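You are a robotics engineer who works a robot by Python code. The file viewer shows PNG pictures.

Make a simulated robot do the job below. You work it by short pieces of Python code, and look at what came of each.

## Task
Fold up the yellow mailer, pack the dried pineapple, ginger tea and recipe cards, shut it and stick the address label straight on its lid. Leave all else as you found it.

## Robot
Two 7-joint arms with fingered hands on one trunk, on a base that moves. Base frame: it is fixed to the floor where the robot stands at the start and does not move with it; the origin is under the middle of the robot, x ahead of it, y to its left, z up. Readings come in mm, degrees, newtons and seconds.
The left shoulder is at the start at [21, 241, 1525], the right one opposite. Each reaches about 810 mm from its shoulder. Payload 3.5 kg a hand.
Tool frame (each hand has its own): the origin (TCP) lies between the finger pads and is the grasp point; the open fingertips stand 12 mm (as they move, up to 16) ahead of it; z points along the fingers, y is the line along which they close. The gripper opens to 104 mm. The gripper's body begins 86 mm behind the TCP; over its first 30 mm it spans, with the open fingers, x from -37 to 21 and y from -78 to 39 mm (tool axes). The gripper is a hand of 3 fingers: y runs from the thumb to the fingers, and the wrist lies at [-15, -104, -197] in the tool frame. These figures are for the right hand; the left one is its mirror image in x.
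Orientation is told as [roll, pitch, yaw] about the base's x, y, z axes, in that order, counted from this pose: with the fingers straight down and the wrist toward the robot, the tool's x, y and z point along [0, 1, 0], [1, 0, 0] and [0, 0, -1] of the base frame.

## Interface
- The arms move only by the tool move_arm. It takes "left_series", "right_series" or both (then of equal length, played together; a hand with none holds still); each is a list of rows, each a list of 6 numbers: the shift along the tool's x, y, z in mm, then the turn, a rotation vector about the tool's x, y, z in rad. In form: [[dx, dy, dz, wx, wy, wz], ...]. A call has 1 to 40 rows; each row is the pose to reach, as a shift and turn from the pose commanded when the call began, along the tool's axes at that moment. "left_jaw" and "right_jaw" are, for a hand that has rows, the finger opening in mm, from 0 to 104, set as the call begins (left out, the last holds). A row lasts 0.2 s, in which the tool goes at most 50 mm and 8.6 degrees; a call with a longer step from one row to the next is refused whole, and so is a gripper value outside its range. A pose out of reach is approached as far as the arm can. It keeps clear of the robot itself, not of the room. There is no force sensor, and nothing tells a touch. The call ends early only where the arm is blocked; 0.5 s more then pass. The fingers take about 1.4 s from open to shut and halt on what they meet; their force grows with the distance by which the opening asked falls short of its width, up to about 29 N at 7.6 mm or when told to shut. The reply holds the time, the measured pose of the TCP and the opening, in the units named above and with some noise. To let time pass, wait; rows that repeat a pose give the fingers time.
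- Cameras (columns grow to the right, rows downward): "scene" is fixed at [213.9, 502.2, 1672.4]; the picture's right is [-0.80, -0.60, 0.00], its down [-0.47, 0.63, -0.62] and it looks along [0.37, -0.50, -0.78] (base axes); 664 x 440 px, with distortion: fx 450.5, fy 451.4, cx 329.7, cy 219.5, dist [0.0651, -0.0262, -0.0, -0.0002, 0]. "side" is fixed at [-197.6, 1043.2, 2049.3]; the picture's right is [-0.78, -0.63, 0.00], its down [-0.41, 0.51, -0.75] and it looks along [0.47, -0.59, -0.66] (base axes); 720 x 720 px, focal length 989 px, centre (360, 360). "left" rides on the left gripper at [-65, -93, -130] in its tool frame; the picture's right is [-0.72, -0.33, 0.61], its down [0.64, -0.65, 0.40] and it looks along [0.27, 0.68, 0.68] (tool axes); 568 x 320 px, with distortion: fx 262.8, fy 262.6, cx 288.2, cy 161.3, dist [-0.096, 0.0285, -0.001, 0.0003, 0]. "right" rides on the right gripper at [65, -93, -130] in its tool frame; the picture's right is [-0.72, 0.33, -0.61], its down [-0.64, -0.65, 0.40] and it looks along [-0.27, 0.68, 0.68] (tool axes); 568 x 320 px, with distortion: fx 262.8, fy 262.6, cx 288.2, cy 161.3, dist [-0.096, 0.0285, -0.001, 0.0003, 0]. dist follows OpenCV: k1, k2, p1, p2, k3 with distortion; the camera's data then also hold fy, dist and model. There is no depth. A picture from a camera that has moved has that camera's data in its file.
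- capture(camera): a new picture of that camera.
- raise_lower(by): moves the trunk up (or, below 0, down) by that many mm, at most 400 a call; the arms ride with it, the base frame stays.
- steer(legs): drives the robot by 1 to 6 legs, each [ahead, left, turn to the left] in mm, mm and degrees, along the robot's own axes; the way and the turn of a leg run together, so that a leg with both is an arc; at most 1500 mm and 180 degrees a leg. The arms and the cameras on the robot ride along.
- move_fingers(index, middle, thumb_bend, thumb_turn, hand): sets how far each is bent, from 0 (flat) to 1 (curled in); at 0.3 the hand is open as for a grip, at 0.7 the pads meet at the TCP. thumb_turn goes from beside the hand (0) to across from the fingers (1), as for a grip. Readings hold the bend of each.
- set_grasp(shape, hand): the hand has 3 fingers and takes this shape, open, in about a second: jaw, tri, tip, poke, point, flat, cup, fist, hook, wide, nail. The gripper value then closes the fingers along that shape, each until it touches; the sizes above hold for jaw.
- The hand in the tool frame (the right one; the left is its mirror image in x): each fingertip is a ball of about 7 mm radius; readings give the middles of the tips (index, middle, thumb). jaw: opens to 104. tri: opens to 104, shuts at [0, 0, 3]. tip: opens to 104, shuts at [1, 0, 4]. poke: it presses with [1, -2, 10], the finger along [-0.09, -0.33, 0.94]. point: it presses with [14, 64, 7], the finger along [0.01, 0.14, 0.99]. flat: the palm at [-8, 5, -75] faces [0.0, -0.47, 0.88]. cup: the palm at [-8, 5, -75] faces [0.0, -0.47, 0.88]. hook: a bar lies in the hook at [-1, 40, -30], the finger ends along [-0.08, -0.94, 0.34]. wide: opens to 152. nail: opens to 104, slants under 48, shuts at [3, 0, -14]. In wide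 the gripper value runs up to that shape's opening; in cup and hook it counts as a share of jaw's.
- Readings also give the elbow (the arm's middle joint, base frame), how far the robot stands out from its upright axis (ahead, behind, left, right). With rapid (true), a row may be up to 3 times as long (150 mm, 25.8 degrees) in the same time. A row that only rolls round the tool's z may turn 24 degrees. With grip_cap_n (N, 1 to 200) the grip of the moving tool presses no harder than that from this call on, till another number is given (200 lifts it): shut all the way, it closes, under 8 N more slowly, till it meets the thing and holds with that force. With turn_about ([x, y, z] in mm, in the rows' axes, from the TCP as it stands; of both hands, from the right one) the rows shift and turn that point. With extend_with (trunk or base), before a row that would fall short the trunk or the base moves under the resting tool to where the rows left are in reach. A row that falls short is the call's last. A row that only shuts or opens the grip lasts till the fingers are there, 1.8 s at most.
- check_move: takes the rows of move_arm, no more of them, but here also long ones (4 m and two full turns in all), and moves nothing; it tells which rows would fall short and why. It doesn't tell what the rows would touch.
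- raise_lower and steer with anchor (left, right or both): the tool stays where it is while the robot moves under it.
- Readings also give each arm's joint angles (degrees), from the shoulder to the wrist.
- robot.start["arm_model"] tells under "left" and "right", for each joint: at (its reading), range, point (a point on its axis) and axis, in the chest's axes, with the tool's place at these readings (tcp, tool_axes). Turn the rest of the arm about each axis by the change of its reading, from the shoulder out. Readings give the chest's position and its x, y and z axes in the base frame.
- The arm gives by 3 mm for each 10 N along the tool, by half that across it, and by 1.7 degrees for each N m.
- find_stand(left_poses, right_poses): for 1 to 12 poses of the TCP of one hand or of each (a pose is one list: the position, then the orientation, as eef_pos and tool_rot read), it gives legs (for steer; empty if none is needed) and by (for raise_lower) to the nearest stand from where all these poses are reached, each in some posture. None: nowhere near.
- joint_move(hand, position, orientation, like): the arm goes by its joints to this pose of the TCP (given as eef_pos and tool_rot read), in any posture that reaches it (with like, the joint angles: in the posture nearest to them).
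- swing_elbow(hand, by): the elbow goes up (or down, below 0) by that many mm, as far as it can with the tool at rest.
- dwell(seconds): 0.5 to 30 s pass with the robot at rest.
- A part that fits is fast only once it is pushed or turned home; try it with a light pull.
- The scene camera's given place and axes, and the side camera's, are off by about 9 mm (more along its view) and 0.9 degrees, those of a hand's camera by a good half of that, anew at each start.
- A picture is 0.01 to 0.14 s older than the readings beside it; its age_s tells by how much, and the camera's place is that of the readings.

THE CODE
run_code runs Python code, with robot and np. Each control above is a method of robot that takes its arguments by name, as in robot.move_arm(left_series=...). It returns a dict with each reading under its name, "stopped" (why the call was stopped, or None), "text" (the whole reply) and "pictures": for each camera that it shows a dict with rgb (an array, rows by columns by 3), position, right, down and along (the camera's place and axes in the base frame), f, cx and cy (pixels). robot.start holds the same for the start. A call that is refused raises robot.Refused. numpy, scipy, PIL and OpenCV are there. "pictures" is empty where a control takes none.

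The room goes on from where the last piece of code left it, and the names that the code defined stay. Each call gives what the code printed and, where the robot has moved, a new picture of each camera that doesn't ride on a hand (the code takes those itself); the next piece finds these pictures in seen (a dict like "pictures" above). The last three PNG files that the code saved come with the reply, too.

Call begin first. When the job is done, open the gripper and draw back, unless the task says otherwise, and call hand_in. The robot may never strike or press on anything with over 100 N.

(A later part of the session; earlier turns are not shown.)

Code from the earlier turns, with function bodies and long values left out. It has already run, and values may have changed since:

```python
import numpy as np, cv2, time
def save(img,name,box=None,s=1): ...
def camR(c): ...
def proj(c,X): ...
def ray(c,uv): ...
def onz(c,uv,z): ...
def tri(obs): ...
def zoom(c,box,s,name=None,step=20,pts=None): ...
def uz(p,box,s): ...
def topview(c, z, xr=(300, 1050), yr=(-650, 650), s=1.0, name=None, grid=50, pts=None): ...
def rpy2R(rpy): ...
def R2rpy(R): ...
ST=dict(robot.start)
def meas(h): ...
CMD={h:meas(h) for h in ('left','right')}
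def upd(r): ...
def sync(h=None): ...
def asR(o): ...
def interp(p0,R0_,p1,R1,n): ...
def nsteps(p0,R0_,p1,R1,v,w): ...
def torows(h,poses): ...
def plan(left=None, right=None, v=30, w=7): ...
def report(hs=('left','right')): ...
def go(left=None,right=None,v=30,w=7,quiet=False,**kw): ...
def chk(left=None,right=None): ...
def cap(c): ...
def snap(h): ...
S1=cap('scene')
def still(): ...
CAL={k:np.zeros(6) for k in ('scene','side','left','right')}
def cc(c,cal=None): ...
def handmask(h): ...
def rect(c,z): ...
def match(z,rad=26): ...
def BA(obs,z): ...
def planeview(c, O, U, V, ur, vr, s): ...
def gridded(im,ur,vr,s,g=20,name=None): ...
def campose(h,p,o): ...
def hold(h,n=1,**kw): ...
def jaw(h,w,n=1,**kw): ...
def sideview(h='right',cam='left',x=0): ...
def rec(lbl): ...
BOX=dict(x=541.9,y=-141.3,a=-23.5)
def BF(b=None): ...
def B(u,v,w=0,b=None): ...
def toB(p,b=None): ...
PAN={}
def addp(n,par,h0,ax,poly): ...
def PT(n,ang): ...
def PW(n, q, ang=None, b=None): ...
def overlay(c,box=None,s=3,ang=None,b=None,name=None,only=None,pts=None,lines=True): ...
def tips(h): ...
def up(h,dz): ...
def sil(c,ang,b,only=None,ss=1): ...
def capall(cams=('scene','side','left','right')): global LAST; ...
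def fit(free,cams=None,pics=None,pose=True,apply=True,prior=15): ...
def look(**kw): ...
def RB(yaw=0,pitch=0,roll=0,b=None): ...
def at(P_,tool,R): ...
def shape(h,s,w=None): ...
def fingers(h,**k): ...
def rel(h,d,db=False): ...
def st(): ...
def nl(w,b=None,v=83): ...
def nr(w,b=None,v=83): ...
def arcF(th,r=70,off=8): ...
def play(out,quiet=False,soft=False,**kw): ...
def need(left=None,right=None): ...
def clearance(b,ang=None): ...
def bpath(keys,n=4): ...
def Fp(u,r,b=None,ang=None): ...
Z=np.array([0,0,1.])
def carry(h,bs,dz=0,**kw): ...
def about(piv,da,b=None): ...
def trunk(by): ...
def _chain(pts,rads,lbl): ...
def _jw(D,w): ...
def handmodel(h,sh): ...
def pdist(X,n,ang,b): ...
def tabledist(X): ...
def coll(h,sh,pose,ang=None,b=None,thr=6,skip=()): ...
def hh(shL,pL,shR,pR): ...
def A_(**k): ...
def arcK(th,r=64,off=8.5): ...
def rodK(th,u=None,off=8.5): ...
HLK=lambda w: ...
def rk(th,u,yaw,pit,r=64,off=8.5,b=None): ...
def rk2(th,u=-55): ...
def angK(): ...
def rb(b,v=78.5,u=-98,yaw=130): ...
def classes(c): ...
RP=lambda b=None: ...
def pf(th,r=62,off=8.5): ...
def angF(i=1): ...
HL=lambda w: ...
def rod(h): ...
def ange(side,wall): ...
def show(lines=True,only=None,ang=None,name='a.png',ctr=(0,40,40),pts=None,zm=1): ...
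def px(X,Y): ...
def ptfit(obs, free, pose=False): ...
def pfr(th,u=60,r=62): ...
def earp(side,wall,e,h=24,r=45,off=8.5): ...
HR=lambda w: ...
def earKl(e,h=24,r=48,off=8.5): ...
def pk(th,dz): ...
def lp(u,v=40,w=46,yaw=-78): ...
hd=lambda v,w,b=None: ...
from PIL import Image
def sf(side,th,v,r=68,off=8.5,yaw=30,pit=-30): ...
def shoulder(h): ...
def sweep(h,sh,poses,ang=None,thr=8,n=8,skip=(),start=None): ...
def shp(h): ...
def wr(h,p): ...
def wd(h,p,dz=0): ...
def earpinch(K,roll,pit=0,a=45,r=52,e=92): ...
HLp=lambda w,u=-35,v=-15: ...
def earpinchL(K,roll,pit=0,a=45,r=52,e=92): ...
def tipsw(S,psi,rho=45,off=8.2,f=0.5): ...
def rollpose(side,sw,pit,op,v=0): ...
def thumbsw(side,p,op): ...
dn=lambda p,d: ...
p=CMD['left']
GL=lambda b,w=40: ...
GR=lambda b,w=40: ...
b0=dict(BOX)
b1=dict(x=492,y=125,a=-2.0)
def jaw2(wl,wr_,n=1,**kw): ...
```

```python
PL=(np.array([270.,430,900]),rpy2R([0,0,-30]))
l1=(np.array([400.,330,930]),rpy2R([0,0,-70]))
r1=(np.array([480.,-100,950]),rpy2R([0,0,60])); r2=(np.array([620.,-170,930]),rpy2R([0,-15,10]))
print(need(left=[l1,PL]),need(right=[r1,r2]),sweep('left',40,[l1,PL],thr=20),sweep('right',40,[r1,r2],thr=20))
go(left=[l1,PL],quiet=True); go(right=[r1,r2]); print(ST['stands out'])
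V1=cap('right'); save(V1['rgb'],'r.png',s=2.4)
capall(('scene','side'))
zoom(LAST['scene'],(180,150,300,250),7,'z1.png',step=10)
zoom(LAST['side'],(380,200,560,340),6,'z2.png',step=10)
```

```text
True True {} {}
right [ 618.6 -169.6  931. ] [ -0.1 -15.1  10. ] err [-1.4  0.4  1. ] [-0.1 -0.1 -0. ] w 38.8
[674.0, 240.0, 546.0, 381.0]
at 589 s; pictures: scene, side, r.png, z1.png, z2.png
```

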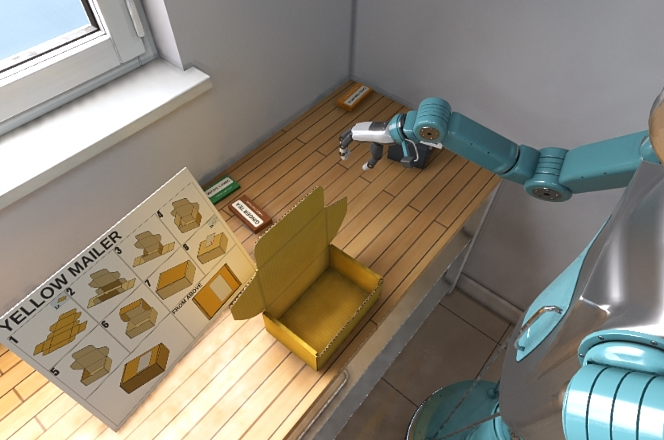

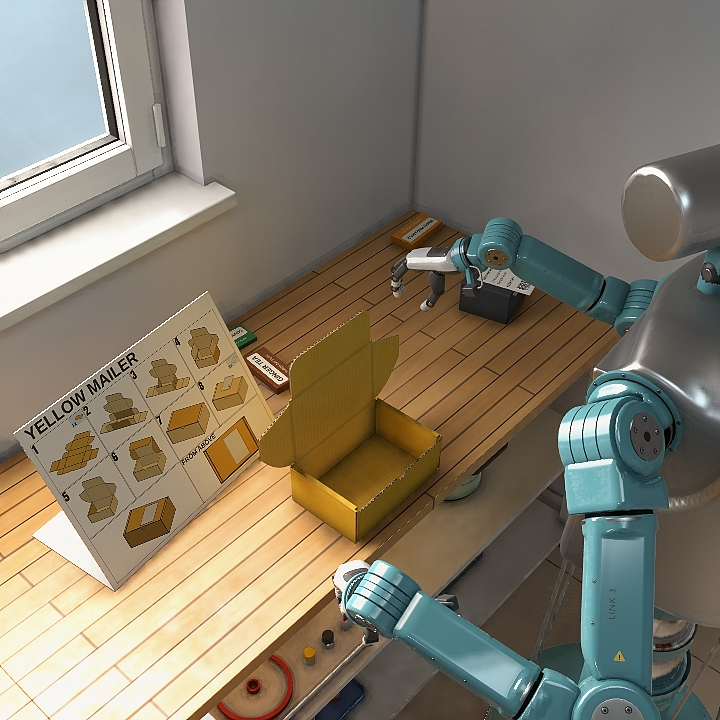

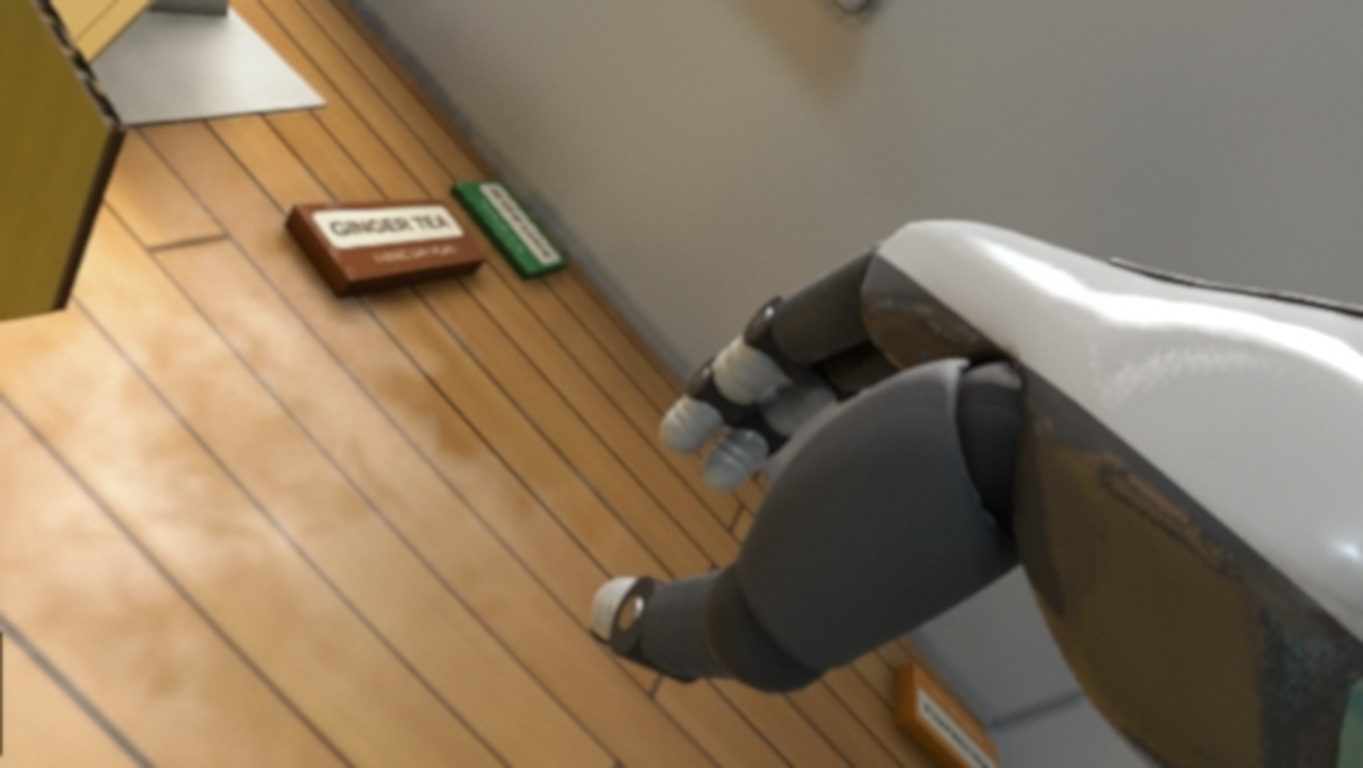

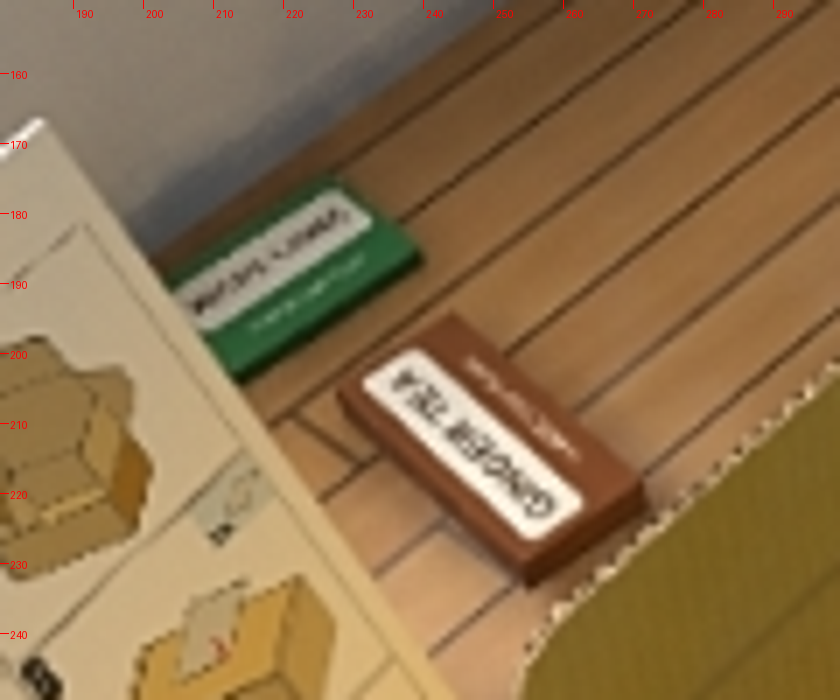

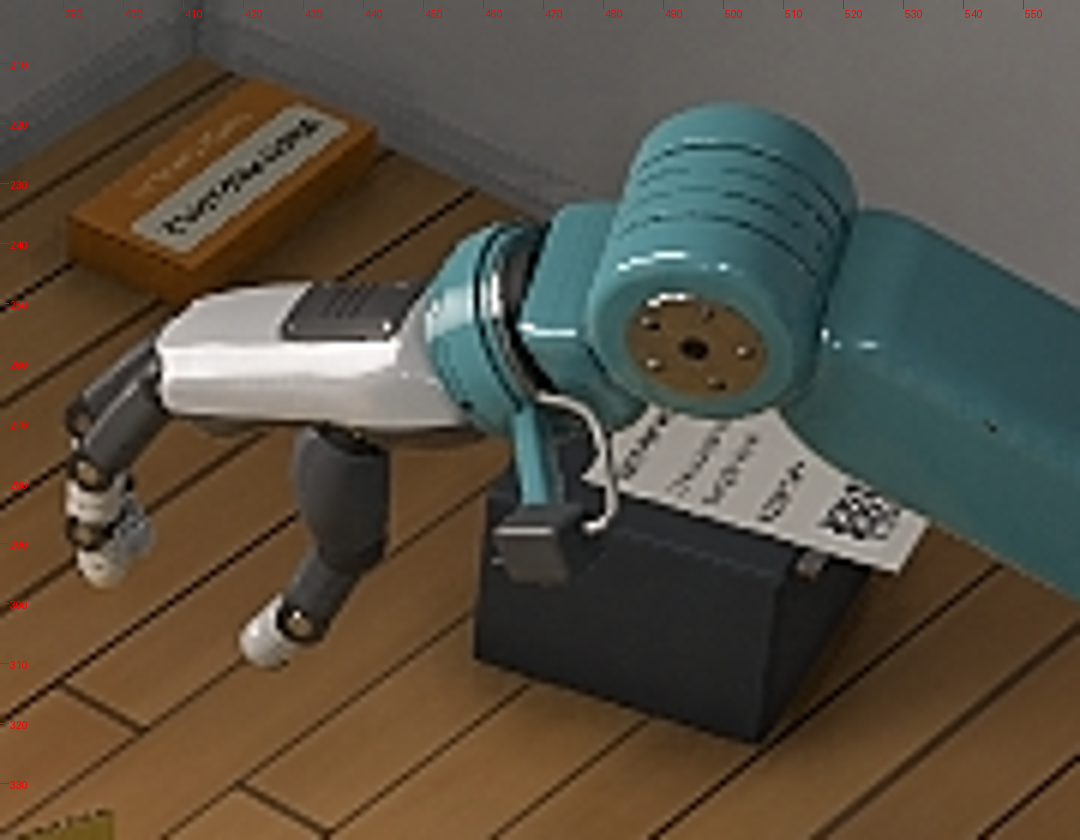

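```python
VS={'scene':LAST['scene'],'side':LAST['side'],'r1':V1}
r3=(np.array([640.,-290,930]),rpy2R([0,-15,-60]))
r4=(np.array([470.,-330,930]),rpy2R([0,0,-75]))
print(need(right=[r3,r4]),wd('right',r3),wd('right',r4))
go(right=[r3]); VS['r3']=cap('right'); save(VS['r3']['rgb'],'r.png',s=2.4)
go(right=[r4]); VS['r4']=cap('right'); save(VS['r4']['rgb'],'r2.png',s=2.4); print(ST['stands out'])
print(VS['r3'].keys())
```

```text
True 521 389
right [ 641.9 -288.2  932. ] [  0.3 -15.2 -60. ] err [1.9 1.8 2. ] [-0.  -0.4  0.1] w 38.8
right [ 469.1 -327.7  929.9] [  0.2  -0.2 -75. ] err [-0.9  2.3 -0.1] [-0.1 -0.2  0. ] w 38.8
[520.0, 240.0, 546.0, 394.0]
dict_keys(['position', 'right', 'down', 'along', 'f', 'cx', 'cy', 'fy', 'dist', 'model', 'age_s', 'rgb', 'name'])
at 594 s; pictures: scene, side, r.png, r2.png
```

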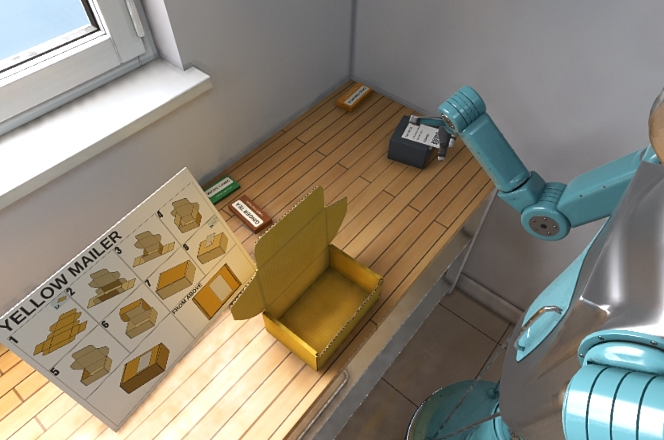

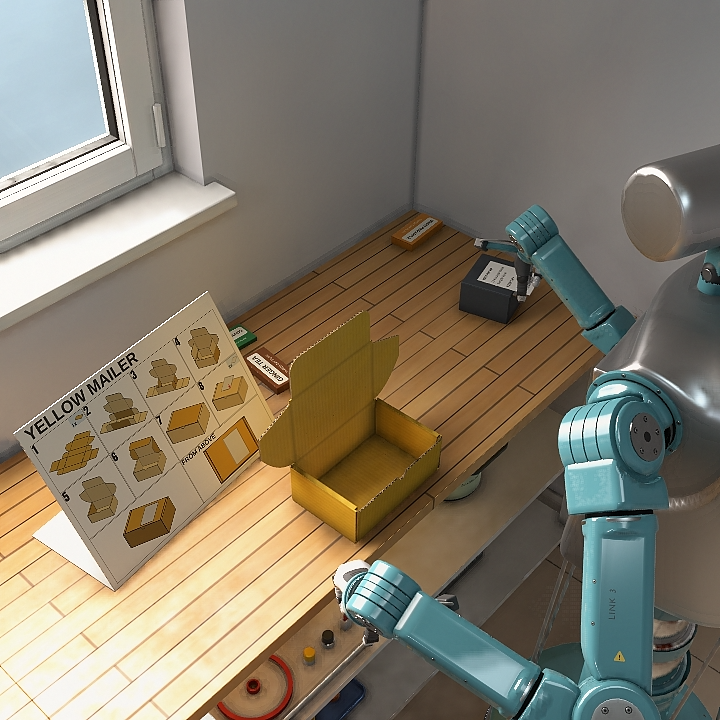

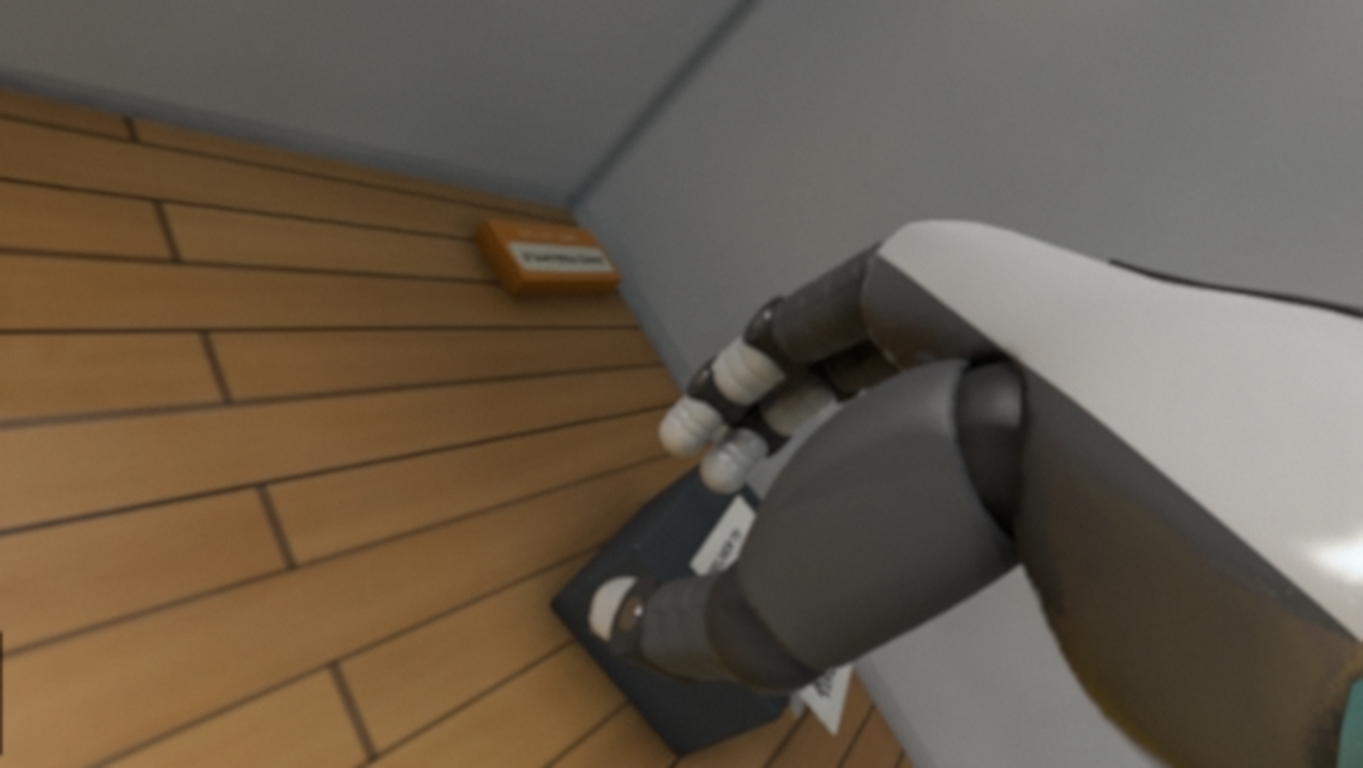

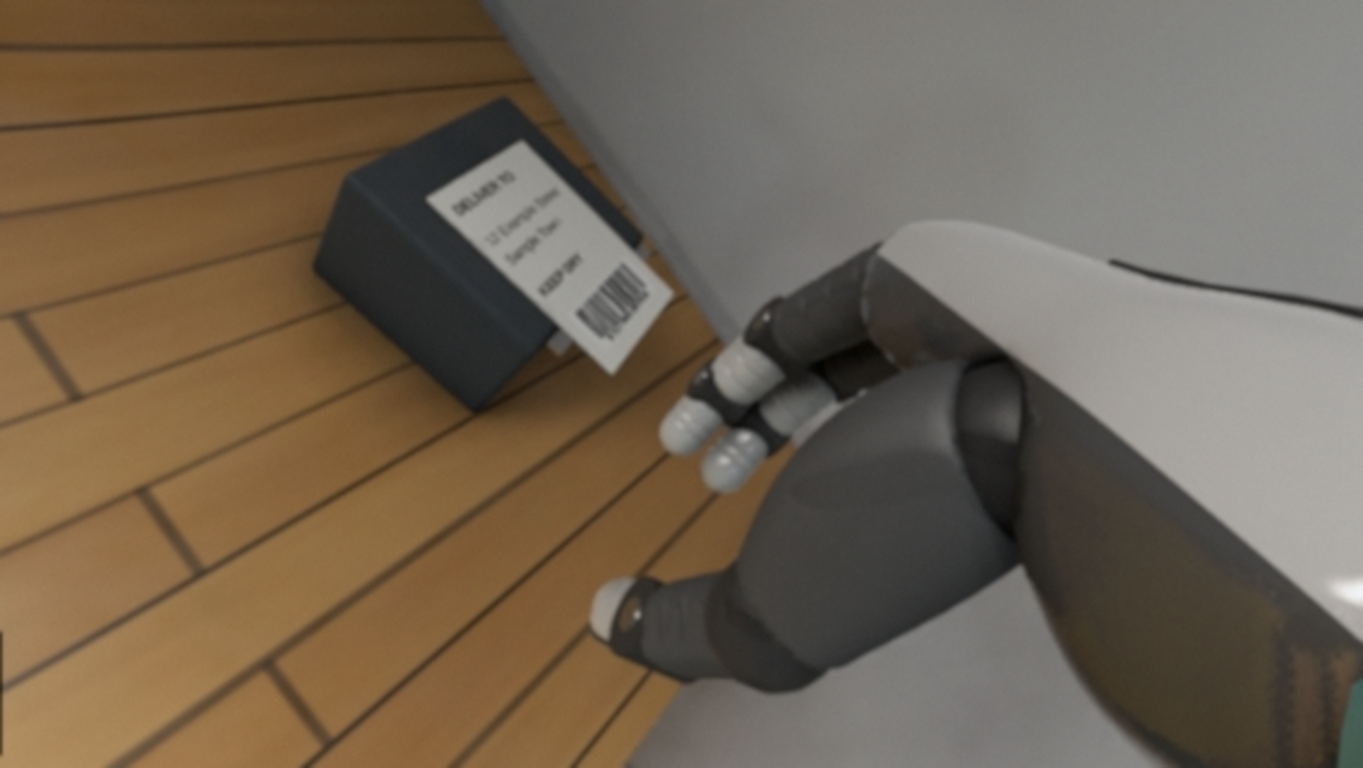

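```python
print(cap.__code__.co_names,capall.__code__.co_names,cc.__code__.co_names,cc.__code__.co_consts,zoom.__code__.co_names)
print(LAST['scene']['position'],cap('scene')['position'],cc(cap('scene'))['position'])
print(CAL)
zoom(VS['r1'],(110,60,250,135),9,'z1.png',step=10)
zoom(VS['r3'],(185,75,275,135),12,'z2.png',step=10)
zoom(S1,(325,70,385,120),16,'z3.png',step=10)
```

```text
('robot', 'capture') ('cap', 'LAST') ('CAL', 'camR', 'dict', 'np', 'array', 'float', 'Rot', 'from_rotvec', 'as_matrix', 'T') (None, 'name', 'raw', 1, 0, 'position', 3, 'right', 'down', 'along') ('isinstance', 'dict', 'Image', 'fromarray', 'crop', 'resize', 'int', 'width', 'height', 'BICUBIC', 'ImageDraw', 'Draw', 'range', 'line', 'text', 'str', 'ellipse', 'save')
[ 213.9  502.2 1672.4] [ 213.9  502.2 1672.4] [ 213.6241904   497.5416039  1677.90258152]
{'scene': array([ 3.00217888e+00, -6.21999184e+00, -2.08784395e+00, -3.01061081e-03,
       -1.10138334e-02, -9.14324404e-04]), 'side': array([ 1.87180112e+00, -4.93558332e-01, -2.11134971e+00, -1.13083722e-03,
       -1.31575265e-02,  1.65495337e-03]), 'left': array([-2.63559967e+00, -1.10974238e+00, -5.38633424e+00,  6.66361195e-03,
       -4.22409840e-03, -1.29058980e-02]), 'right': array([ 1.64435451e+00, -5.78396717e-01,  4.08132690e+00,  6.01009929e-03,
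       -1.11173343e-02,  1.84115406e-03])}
at 594 s; pictures: z1.png, z2.png, z3.png
```

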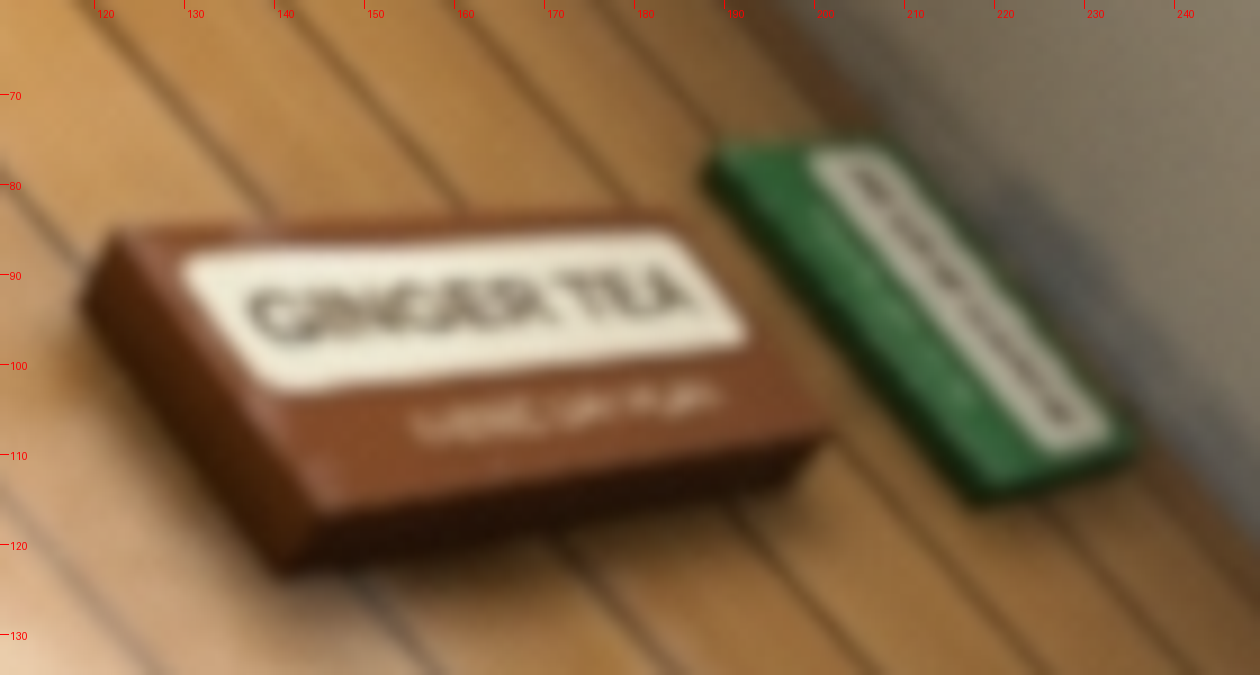

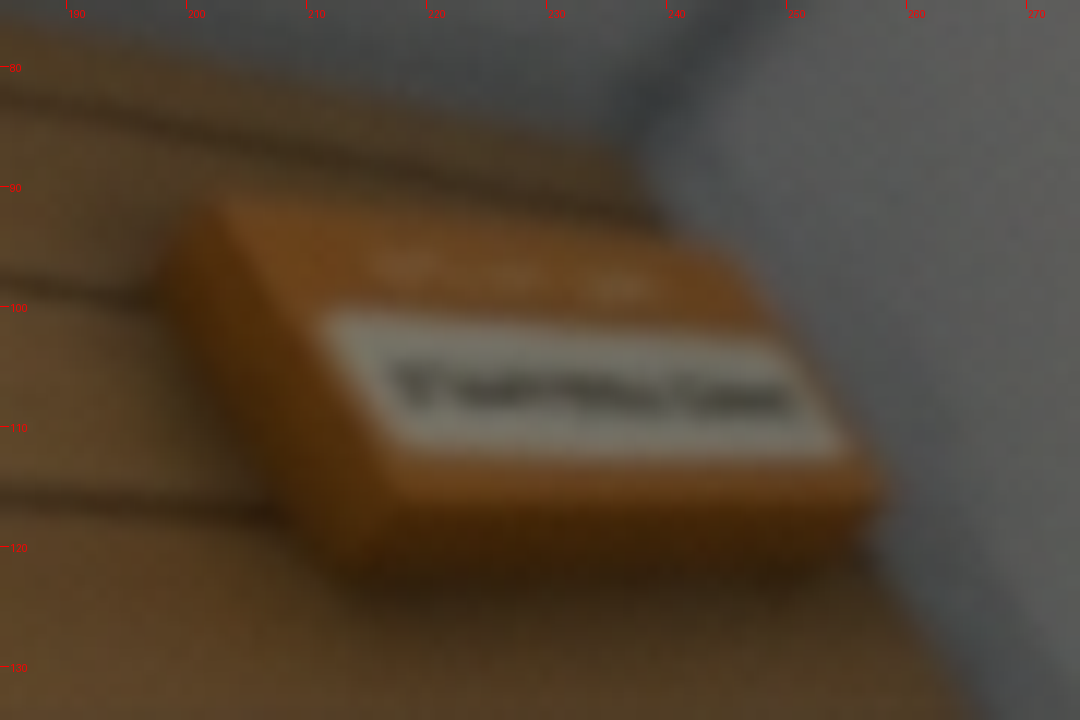

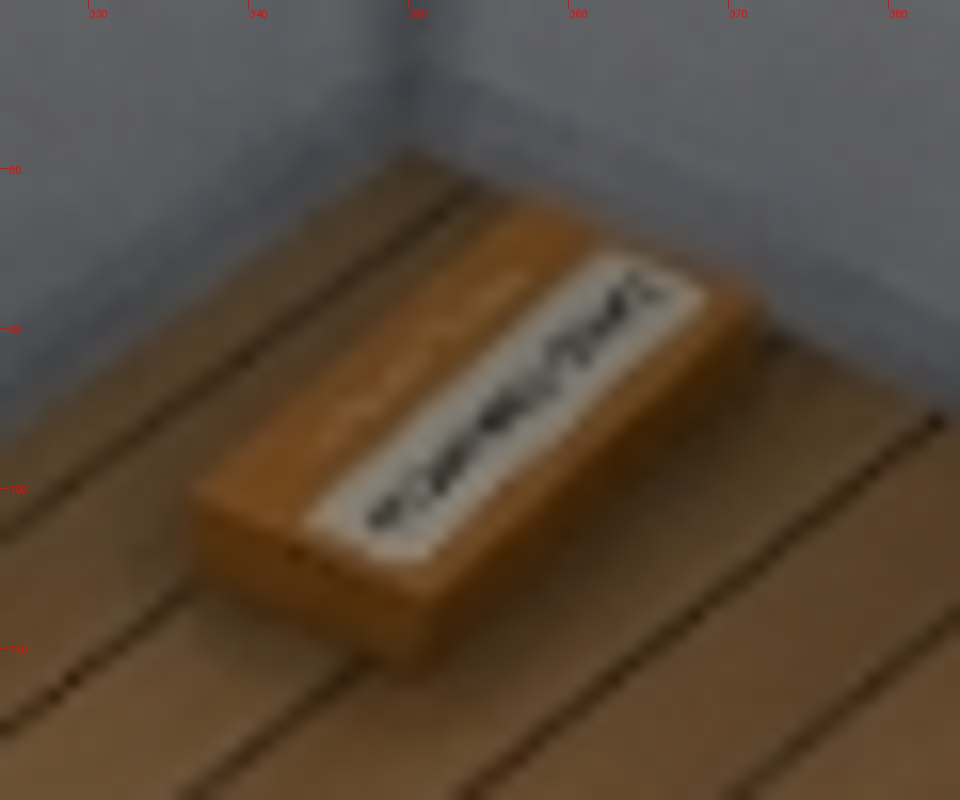

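```python
from scipy.optimize import least_squares as lsq
ZTAB=762.0
def cub(p,c):
    x,y,a,lx,ly,h=p; a=np.radians(a)
    e1=np.array([np.cos(a),np.sin(a),0]); e2=np.array([-np.sin(a),np.cos(a),0])
    return np.array([x,y,ZTAB])+e1*c[0]*lx/2+e2*c[1]*ly/2+Z*h*c[2]
def cubfit(obs,p0):
    def res(p):
        out=[]
        for cam,(b0,s),pts in obs:
            for c,uv in pts.items():
                out+=list(np.ravel(proj(cam,cub(p,c)[None]))-(np.array(b0)+np.array(uv)/s-0.5))
        return np.array(out)
    r=lsq(res,p0); print(np.round(r.x,1),np.round(r.fun,1)); return r.x
C1=cc(VS['r1']);C3=cc(VS['r3']);CS=cc(VS['scene']);CD=cc(VS['side'])
TEA=cubfit([(C1,((110,60),9),{(-1,1,1):(118,228),(-1,-1,1):(325,515),(1,-1,1):(838,428),(1,1,1):(668,205),(-1,1,0):(80,305),(-1,-1,0):(282,578),(1,-1,0):(790,485)}),
 (CS,((180,150),7),{(1,1,1):(335,385),(1,-1,1):(452,310),(-1,-1,1):(645,480),(-1,1,1):(520,562),(-1,1,0):(528,590),(-1,-1,0):(650,508)})],[815,17,-7,117,58,20])
CARD=cubfit([(C1,((110,60),9),{(-1,1,1):(712,142),(1,1,1):(880,135),(1,-1,1):(1145,432),(-1,-1,1):(985,487),(-1,1,0):(700,178),(-1,-1,0):(975,510)}),
 (CS,((180,150),7),{(1,-1,1):(332,172),(-1,-1,1):(424,250)})],[937,2,0,55,95,8])
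PINE=cubfit([(C3,((185,75),12),{(1,1,1):(210,192),(1,-1,1):(742,255),(-1,-1,1):(898,497),(-1,1,1):(395,510),(1,1,0):(160,280),(-1,1,0):(340,585),(-1,-1,0):(852,555)}),
 (CS,((325,70),16),{(1,1,1):(187,493),(1,-1,1):(540,192),(-1,-1,1):(770,295),(-1,1,1):(420,597),(1,1,0):(193,570),(-1,1,0):(420,675)}),
 (CD,((380,200),6),{(1,1,1):(65,220),(1,-1,1):(252,78),(-1,-1,1):(380,125),(-1,1,1):(188,272),(1,1,0):(68,258)})],[875,-550,0,60,125,20])
# table back corner, back edge
print(onz(CS,np.array([325+410/16-.5,70+145/16-.5]),ZTAB),onz(C3,np.array([185+628/12-.5,75+150/12-.5]),ZTAB))
print([onz(C1,np.array([110+x/9-.5,60+y/9-.5]),ZTAB).round() for x,y in [(770,0),(1260,560)]],[onz(CS,np.array([180+x/7-.5,150+y/7-.5]),ZTAB).round() for x,y in [(160,255),(490,10)]])
print('stand foot',[onz(C1,np.array([x/2.4,y/2.4]),ZTAB).round() for x,y in [(125,125),(326,105)]])
```

```text
[815.7  15.4 -10.  113.6  54.7  16.1] [-0.1 -0.   0.2 -0.5  0.   0.1 -0.2  0.2 -0.2 -0.2  0.   0.3  0.4 -0.
 -0.   0.1  0.2  0.1 -0.3 -0.   0.5  0.   0.2 -0.1 -0.4 -0.1]
[ 9.383e+02 -4.000e-01 -7.100e+00  5.680e+01  9.080e+01  9.200e+00] [ 0.2  0.3  0.5  0.1 -0.5  1.2  1.  -0.4 -1.  -0.1 -0.7  0.2 -0.6  0.4
 -0.5 -0.3]
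[ 8.748e+02 -5.545e+02  8.000e-01  5.770e+01  1.271e+02  1.690e+01] [ 0.2  0.3 -0.3 -0.5  0.7 -0.1  0.9 -1.  -0.5 -0.6  0.2 -1.1 -0.3  0.
 -0.1  0.9 -0.5  0.5 -0.2  0.1  0.3  1.  -0.6  0.4  0.   0.5  0.5  0.1
  1.1 -0.1  0.1  0.4  0.7  0.4 -0.2 -0.1]
[[ 949.73705898 -639.11124139  762.        ]] [[ 946.60400493 -634.52473622  762.        ]]
[array([[994.,  89., 762.]]), array([[981., -84., 762.]])] [array([[990.,  16., 762.]]), array([[ 982., -165.,  762.]])]
stand foot [array([[731., 131., 762.]]), array([[876., 139., 762.]])]
at 594 s; pictures: none, as the robot has not moved
```

```python
capall(('scene','side'))
from PIL import ImageDraw
def drawl(c,lines,name,box,s):
    im=Image.fromarray(c['rgb']).crop(box).resize((int((box[2]-box[0])*s),int((box[3]-box[1])*s)),Image.BICUBIC)
    im=Image.fromarray(np.clip((np.array(im)/255.)**0.6*255,0,255).astype(np.uint8))
    d=ImageDraw.Draw(im); C=cc(c)
    for P_,col in lines:
        uv=(proj(C,np.array(P_))+0.5-np.array(box[:2]))*s
        d.line([tuple(q) for q in uv],fill=col,width=1)
    im.save(name)
ys=np.linspace(-600,500,23)
L=[([[378+.066*y,y,z] for y in ys],col) for z,col in [(762,'red'),(500,'lime'),(250,'cyan'),(0,'yellow')]]
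t=np.linspace(0,2*np.pi,60)
L+=[([[240*np.cos(a),240*np.sin(a),z] for a in t],'magenta') for z in (0,150)]
L+=[([[378+.066*-600,-600,z] for z in (0,762)],'white')]
drawl(LAST['scene'],L,'z1.png',(280,140,600,440),3)
drawl(LAST['side'],L,'z2.png',(250,300,720,720),2.2)
```

```text
at 594 s; pictures: z1.png, z2.png
```

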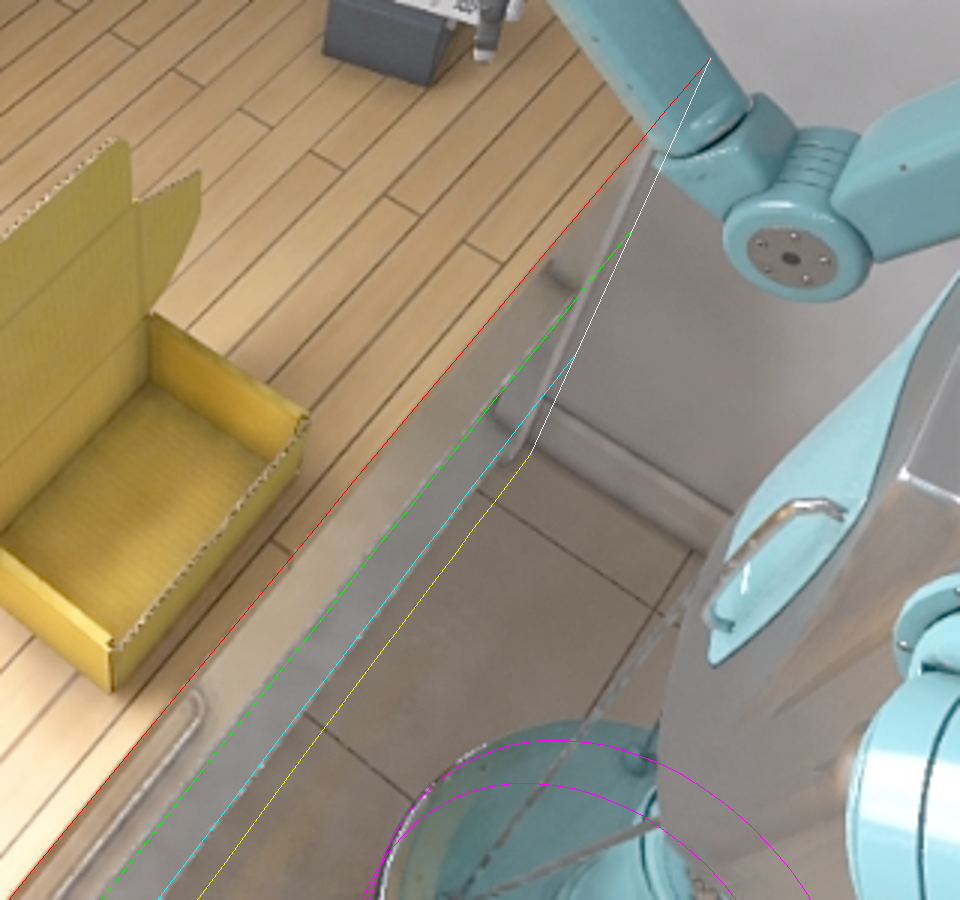

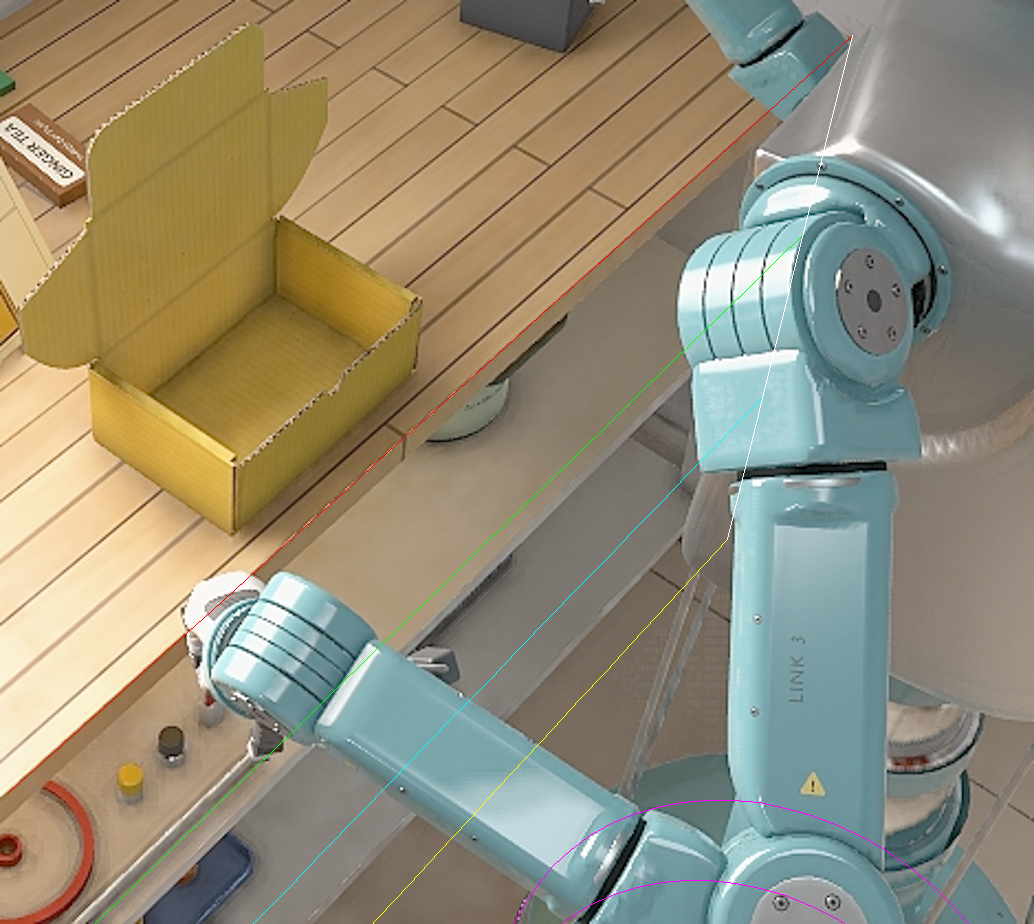

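```python
r5=(np.array([330.,-400,930]),rpy2R([0,0,-20]))
print(need(right=[r5]),wd('right',r5))
go(right=[r5]); print(ST['stands out'],ST['right_elbow'])
if ST['stands out'][3]>480:
    r=robot.swing_elbow(hand='right',by=-60); upd(r); print(r['stands out'])
assert ST['stands out'][3]<500
r=robot.steer(legs=[[100,-50,0]]); upd(r); print(r['stopped'],r['robot x, y, heading'],r['stands out'])
if r['stopped'] is None:
    r=robot.steer(legs=[[0,0,40]]); upd(r); print(r['stopped'],r['robot x, y, heading'],r['stands out'])
sync(); print(CMD['right'][0],R2rpy(CMD['right'][1]),shp('right'),ST['right_elbow'])
```

```text
True 245
right [ 330.3 -398.7  932. ] [  0.2  -0.3 -20. ] err [0.3 1.3 2. ] [ 0.1 -0.4  0. ] w 38.8
[388.0, 240.0, 546.0, 439.0] [-2.7, -358.6, 966.9]
None [100.9, -48.3, 0.2] [388.0, 240.0, 545.0, 439.0]
None [100.2, -47.1, 40.3] [388.0, 240.0, 545.0, 439.0]
[ 610.2 -139.7  931. ] [ 0.2 -0.2 20.3] [ 298.2735  -196.1832  1237.53995] [333.2, -321.5, 963.5]
at 600 s; pictures: scene, side
```

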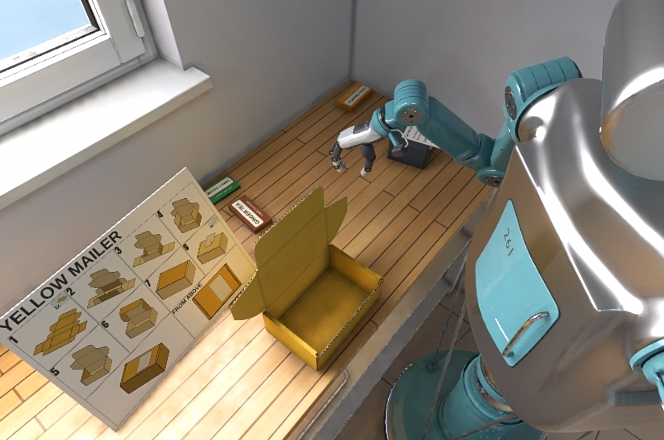

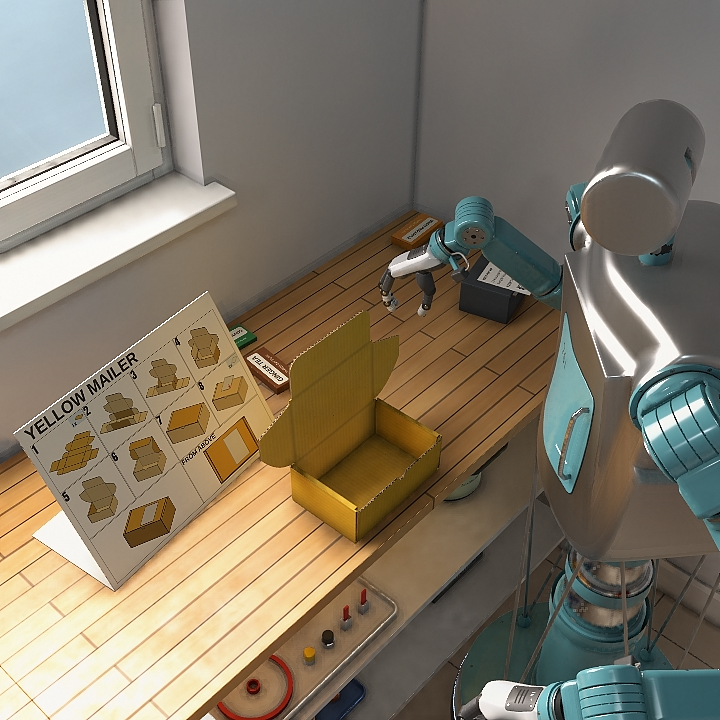

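```python
capall(('scene','side','right'))
CS=cc(LAST['scene']);CD=cc(LAST['side'])
def tri2(obs):
    A=np.zeros((3,3));b=np.zeros(3)
    for c,uv in obs:
        d=np.ravel(ray(c,np.array(uv,float))); d=d/np.linalg.norm(d); M=np.eye(3)-np.outer(d,d); A+=M;b+=M@np.array(c['position'])
    return np.linalg.solve(A,b)
ch=np.array(ST['chest position']);A=np.array(ST['chest axes'])
for a,b in [((511,198),(565,312)),((513,367),(573,494)),((478,258),(545,425)),((548,285),(594,395)),((540,315),(580,410)),((522,428),(577,556))]:
    P_=tri2([(CS,a),(CD,b)]); print(P_.round(),(A@(P_-ch)).round(),np.round(proj(CS,P_[None])-a,1))
save(LAST['right']['rgb'],'r.png',s=2.4)
def cubl(p):
    c=lambda *k:cub(p,k)
    top=[c(1,1,1),c(1,-1,1),c(-1,-1,1),c(-1,1,1),c(1,1,1)]; bot=[q-Z*p[5] for q in top]
    return [(top,'cyan'),(bot,'blue')]
drawl(LAST['right'],cubl(TEA)+cubl(CARD)+cubl(PINE),'z1.png',(100,50,300,160),7)
```

```text
[ 258.  -35. 1160.] [101. -92. -69.] [[-0.4  0.4]]
[135. 109. 977.] [ 119.   98. -252.] [[ 0.4 -0.2]]
[ 278. -114.  868.] [  96. -165. -364.] [[-6.4  4.5]]
[ 157.   46. 1115.] [  82.   35. -117.] [[-1.6  1.1]]
[ 151.  109. 1135.] [115.  88. -93.] [[ 0.3 -0.2]]
[ 86. 170. 938.] [ 125.  176. -291.] [[-0.8  0.3]]
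at 600 s; pictures: r.png, z1.png
```

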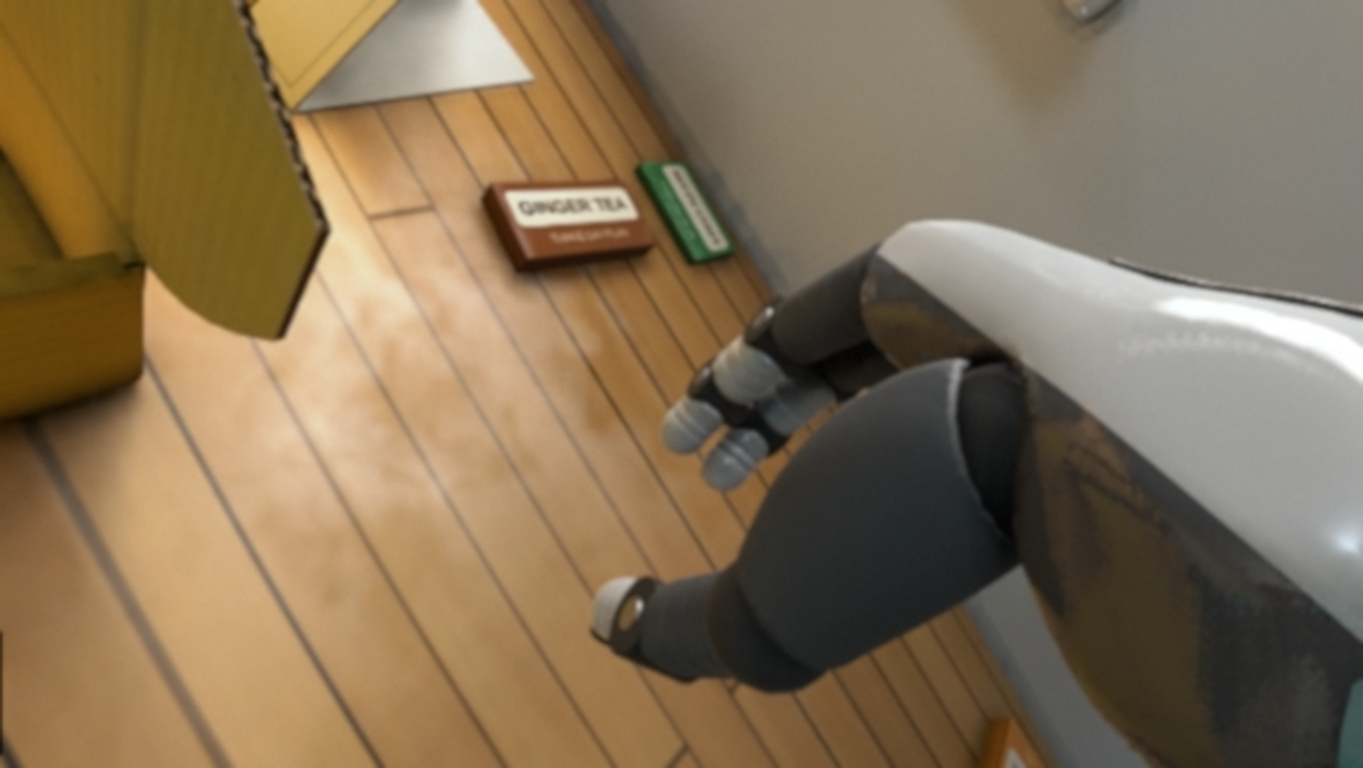

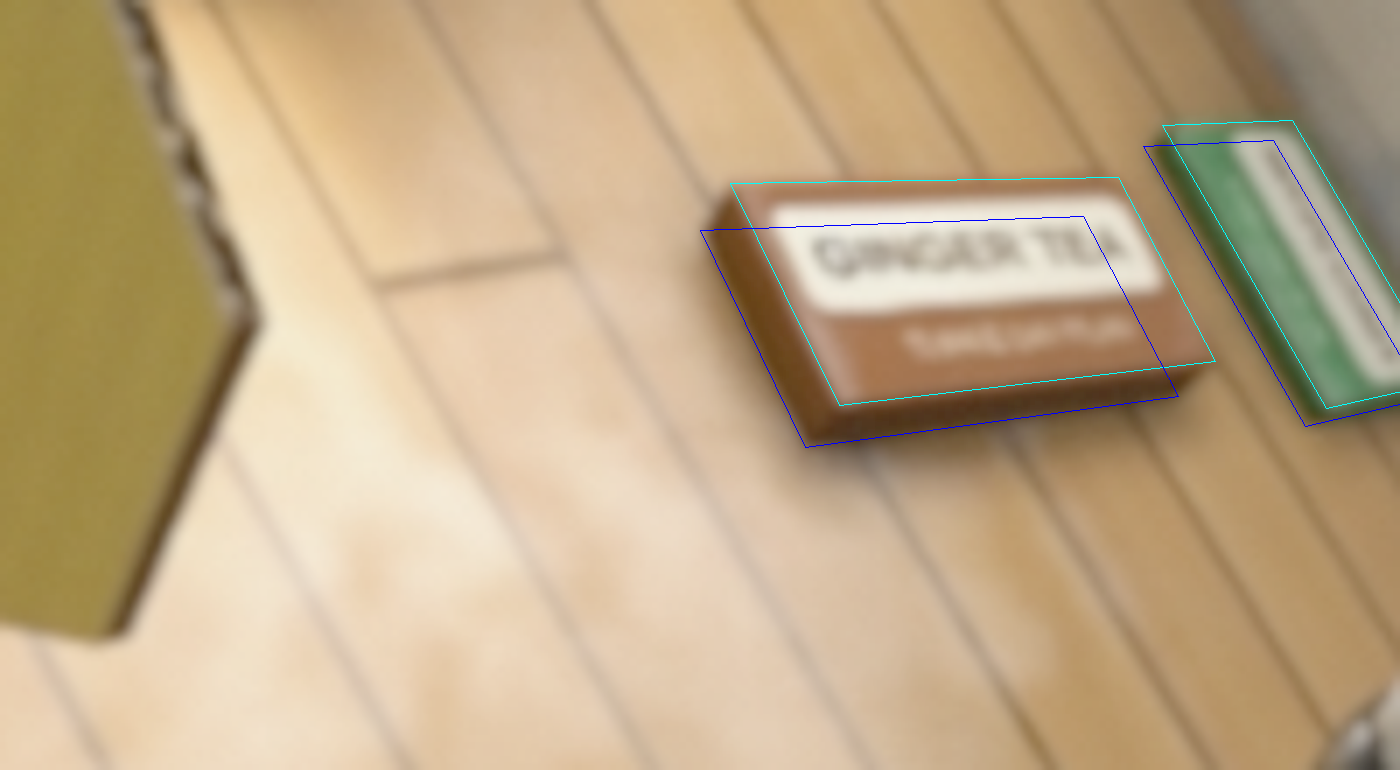

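```python
print('sill',tri2([(CS,(212,82)),(CD,(237,195))]).round(),tri2([(CS,(211,78)),(CD,(236,192))]).round())
def Rg(yaw,lean,pit=0):
    # lean>0: the wrist goes toward the tool's +x side
    R=rpy2R([0,pit,yaw]); a=np.radians(-lean)
    return R@np.array([[np.cos(a),0,np.sin(a)],[0,1,0],[-np.sin(a),0,np.cos(a)]])
r6=(np.array([680.,-270,900]),Rg(0,10))
print(need(right=[r6])); go(right=[r6])
trunk(-105)
print(shp('right'),ST['right_elbow'],ST['stands out'])
for lean in (15,20,25,30):
    g=(np.array([PINE[0],PINE[1]+12,774]),Rg(PINE[2],lean)); print(lean,wr('right',g).round(),wd('right',g))
    g=(np.array([CARD[0],CARD[1],773]),Rg(CARD[2]+90,lean)); print('  card',wr('right',g).round(),wd('right',g))
    g=(np.array([TEA[0],TEA[1],773]),Rg(TEA[2]+90,lean)); print('  tea',wr('right',g).round(),wd('right',g))
```

```text
sill [ 932.  -49. 1084.] [ 948.  -61. 1079.]
True
right [ 679.2 -270.   900.8] [-10.1   0.1   0.1] err [-0.8  0.   0.8] [-0.1  0.1  0.1] w 38.8
stopped None [152.5, -5.2, 1137.2]
left [ 27.8 452.3 903.1] [ 0.2  0.  10.2] err [-0.3  0.3  0.3] [ 0.  -0.  -0.1] w 41.5
right [ 678.1 -270.7  900.9] [-10.1   0.    0.1] err [-1.9 -0.7  0.9] [-0.1 -0.   0.1] w 38.8
[ 323.14565 -175.82115 1133.424  ] [403.9, -348.5, 900.6] [352.0, 240.0, 544.0, 595.0]
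15 [ 770. -508.  968.] 580
  card [889. -99. 967.] 594
  tea [762. -81. 967.] 478
20 [ 770. -491.  964.] 572
  card [873. -97. 963.] 580
  tea [745. -78. 963.] 465
25 [ 770. -474.  959.] 564
  card [856. -95. 958.] 567
  tea [729. -75. 958.] 453
30 [ 770. -459.  952.] 558
  card [841. -93. 951.] 554
  tea [713. -72. 951.] 443
at 603 s; pictures: scene, side
```

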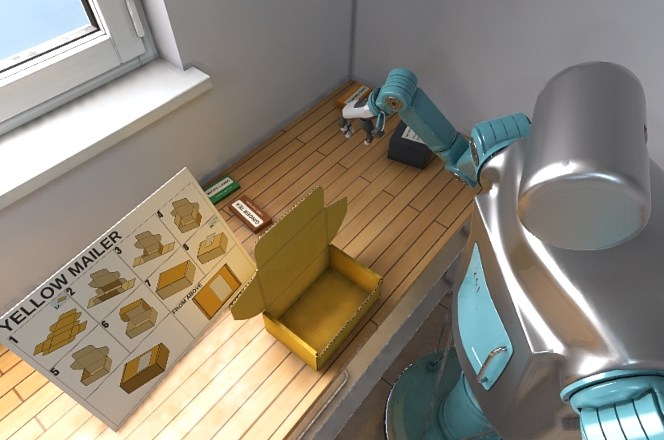

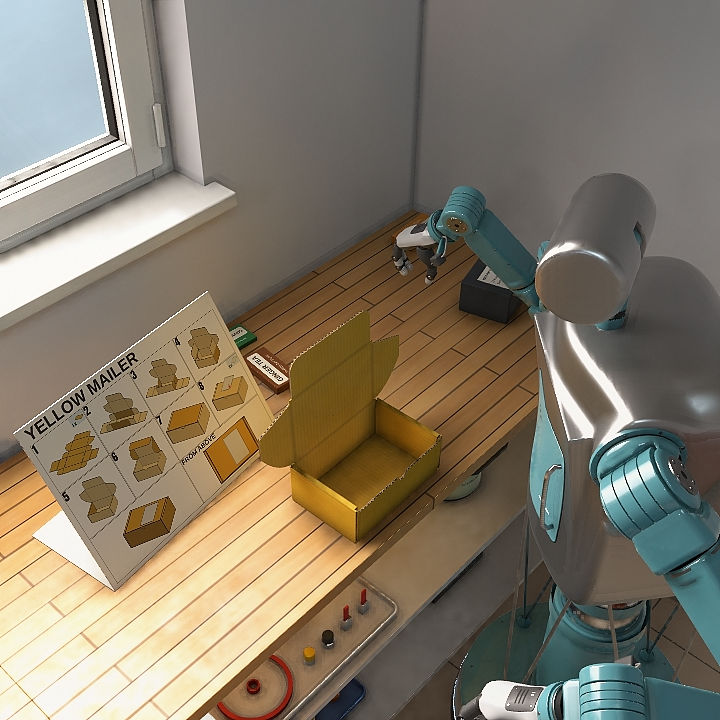

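```python
r=robot.swing_elbow(hand='right',by=130); upd(r); print(r['stopped'],r['right_elbow'])
DISP=np.array([[x,y,z] for x in np.linspace(490,670,10) for y in np.linspace(-505,-378,8) for z in (849,)])
def armclr():
    S_=shp('right');E_=np.array(ST['right_elbow']);W_=wr('right',meas('right'))
    pts=np.array([S_+(E_-S_)*t for t in np.linspace(0,1,15)]+[E_+(W_-E_)*t for t in np.linspace(0,1,15)])
    d=np.linalg.norm(pts[:,None]-DISP[None],axis=2).min()
    bx=np.concatenate([np.array([PW(n,PAN[n][3])[i]*(1-t)+PW(n,PAN[n][3])[(i+1)%len(PAN[n][3])]*t for i in range(len(PAN[n][3])) for t in np.linspace(0,1,6)]) for n in ('lid','tuck','Wr','Wl','Sr','F')])
    return dict(elbow=E_.round().tolist(),disp=int(d),box=int(np.linalg.norm(pts[:,None]-bx[None],axis=2).min()),wall=int((pts[:,1]+600+0.04*(pts[:,0]-200)).min()))
print(armclr())
gP=lambda z,lean=22:(np.array([PINE[0],PINE[1]+12,z]),Rg(PINE[2],lean))
m1=(np.array([780.,-420,880]),Rg(0,18))
print(need(right=[m1,gP(840),gP(773)]))
go(right=[m1],right_jaw=74,v=25); print(armclr())
```

```text
None [395.8, -452.8, 1029.9]
{'elbow': [396.0, -453.0, 1030.0], 'disp': 202, 'box': 250, 'wall': 155}
True
right [ 779.3 -419.7  881.7] [-18.1   0.1  -0.3] err [-0.7  0.3  1.7] [-0.1  0.1 -0.3] w 76.1
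{'elbow': [408.0, -452.0, 1041.0], 'disp': 200, 'box': 325, 'wall': 156}
at 607 s; pictures: scene, side
```

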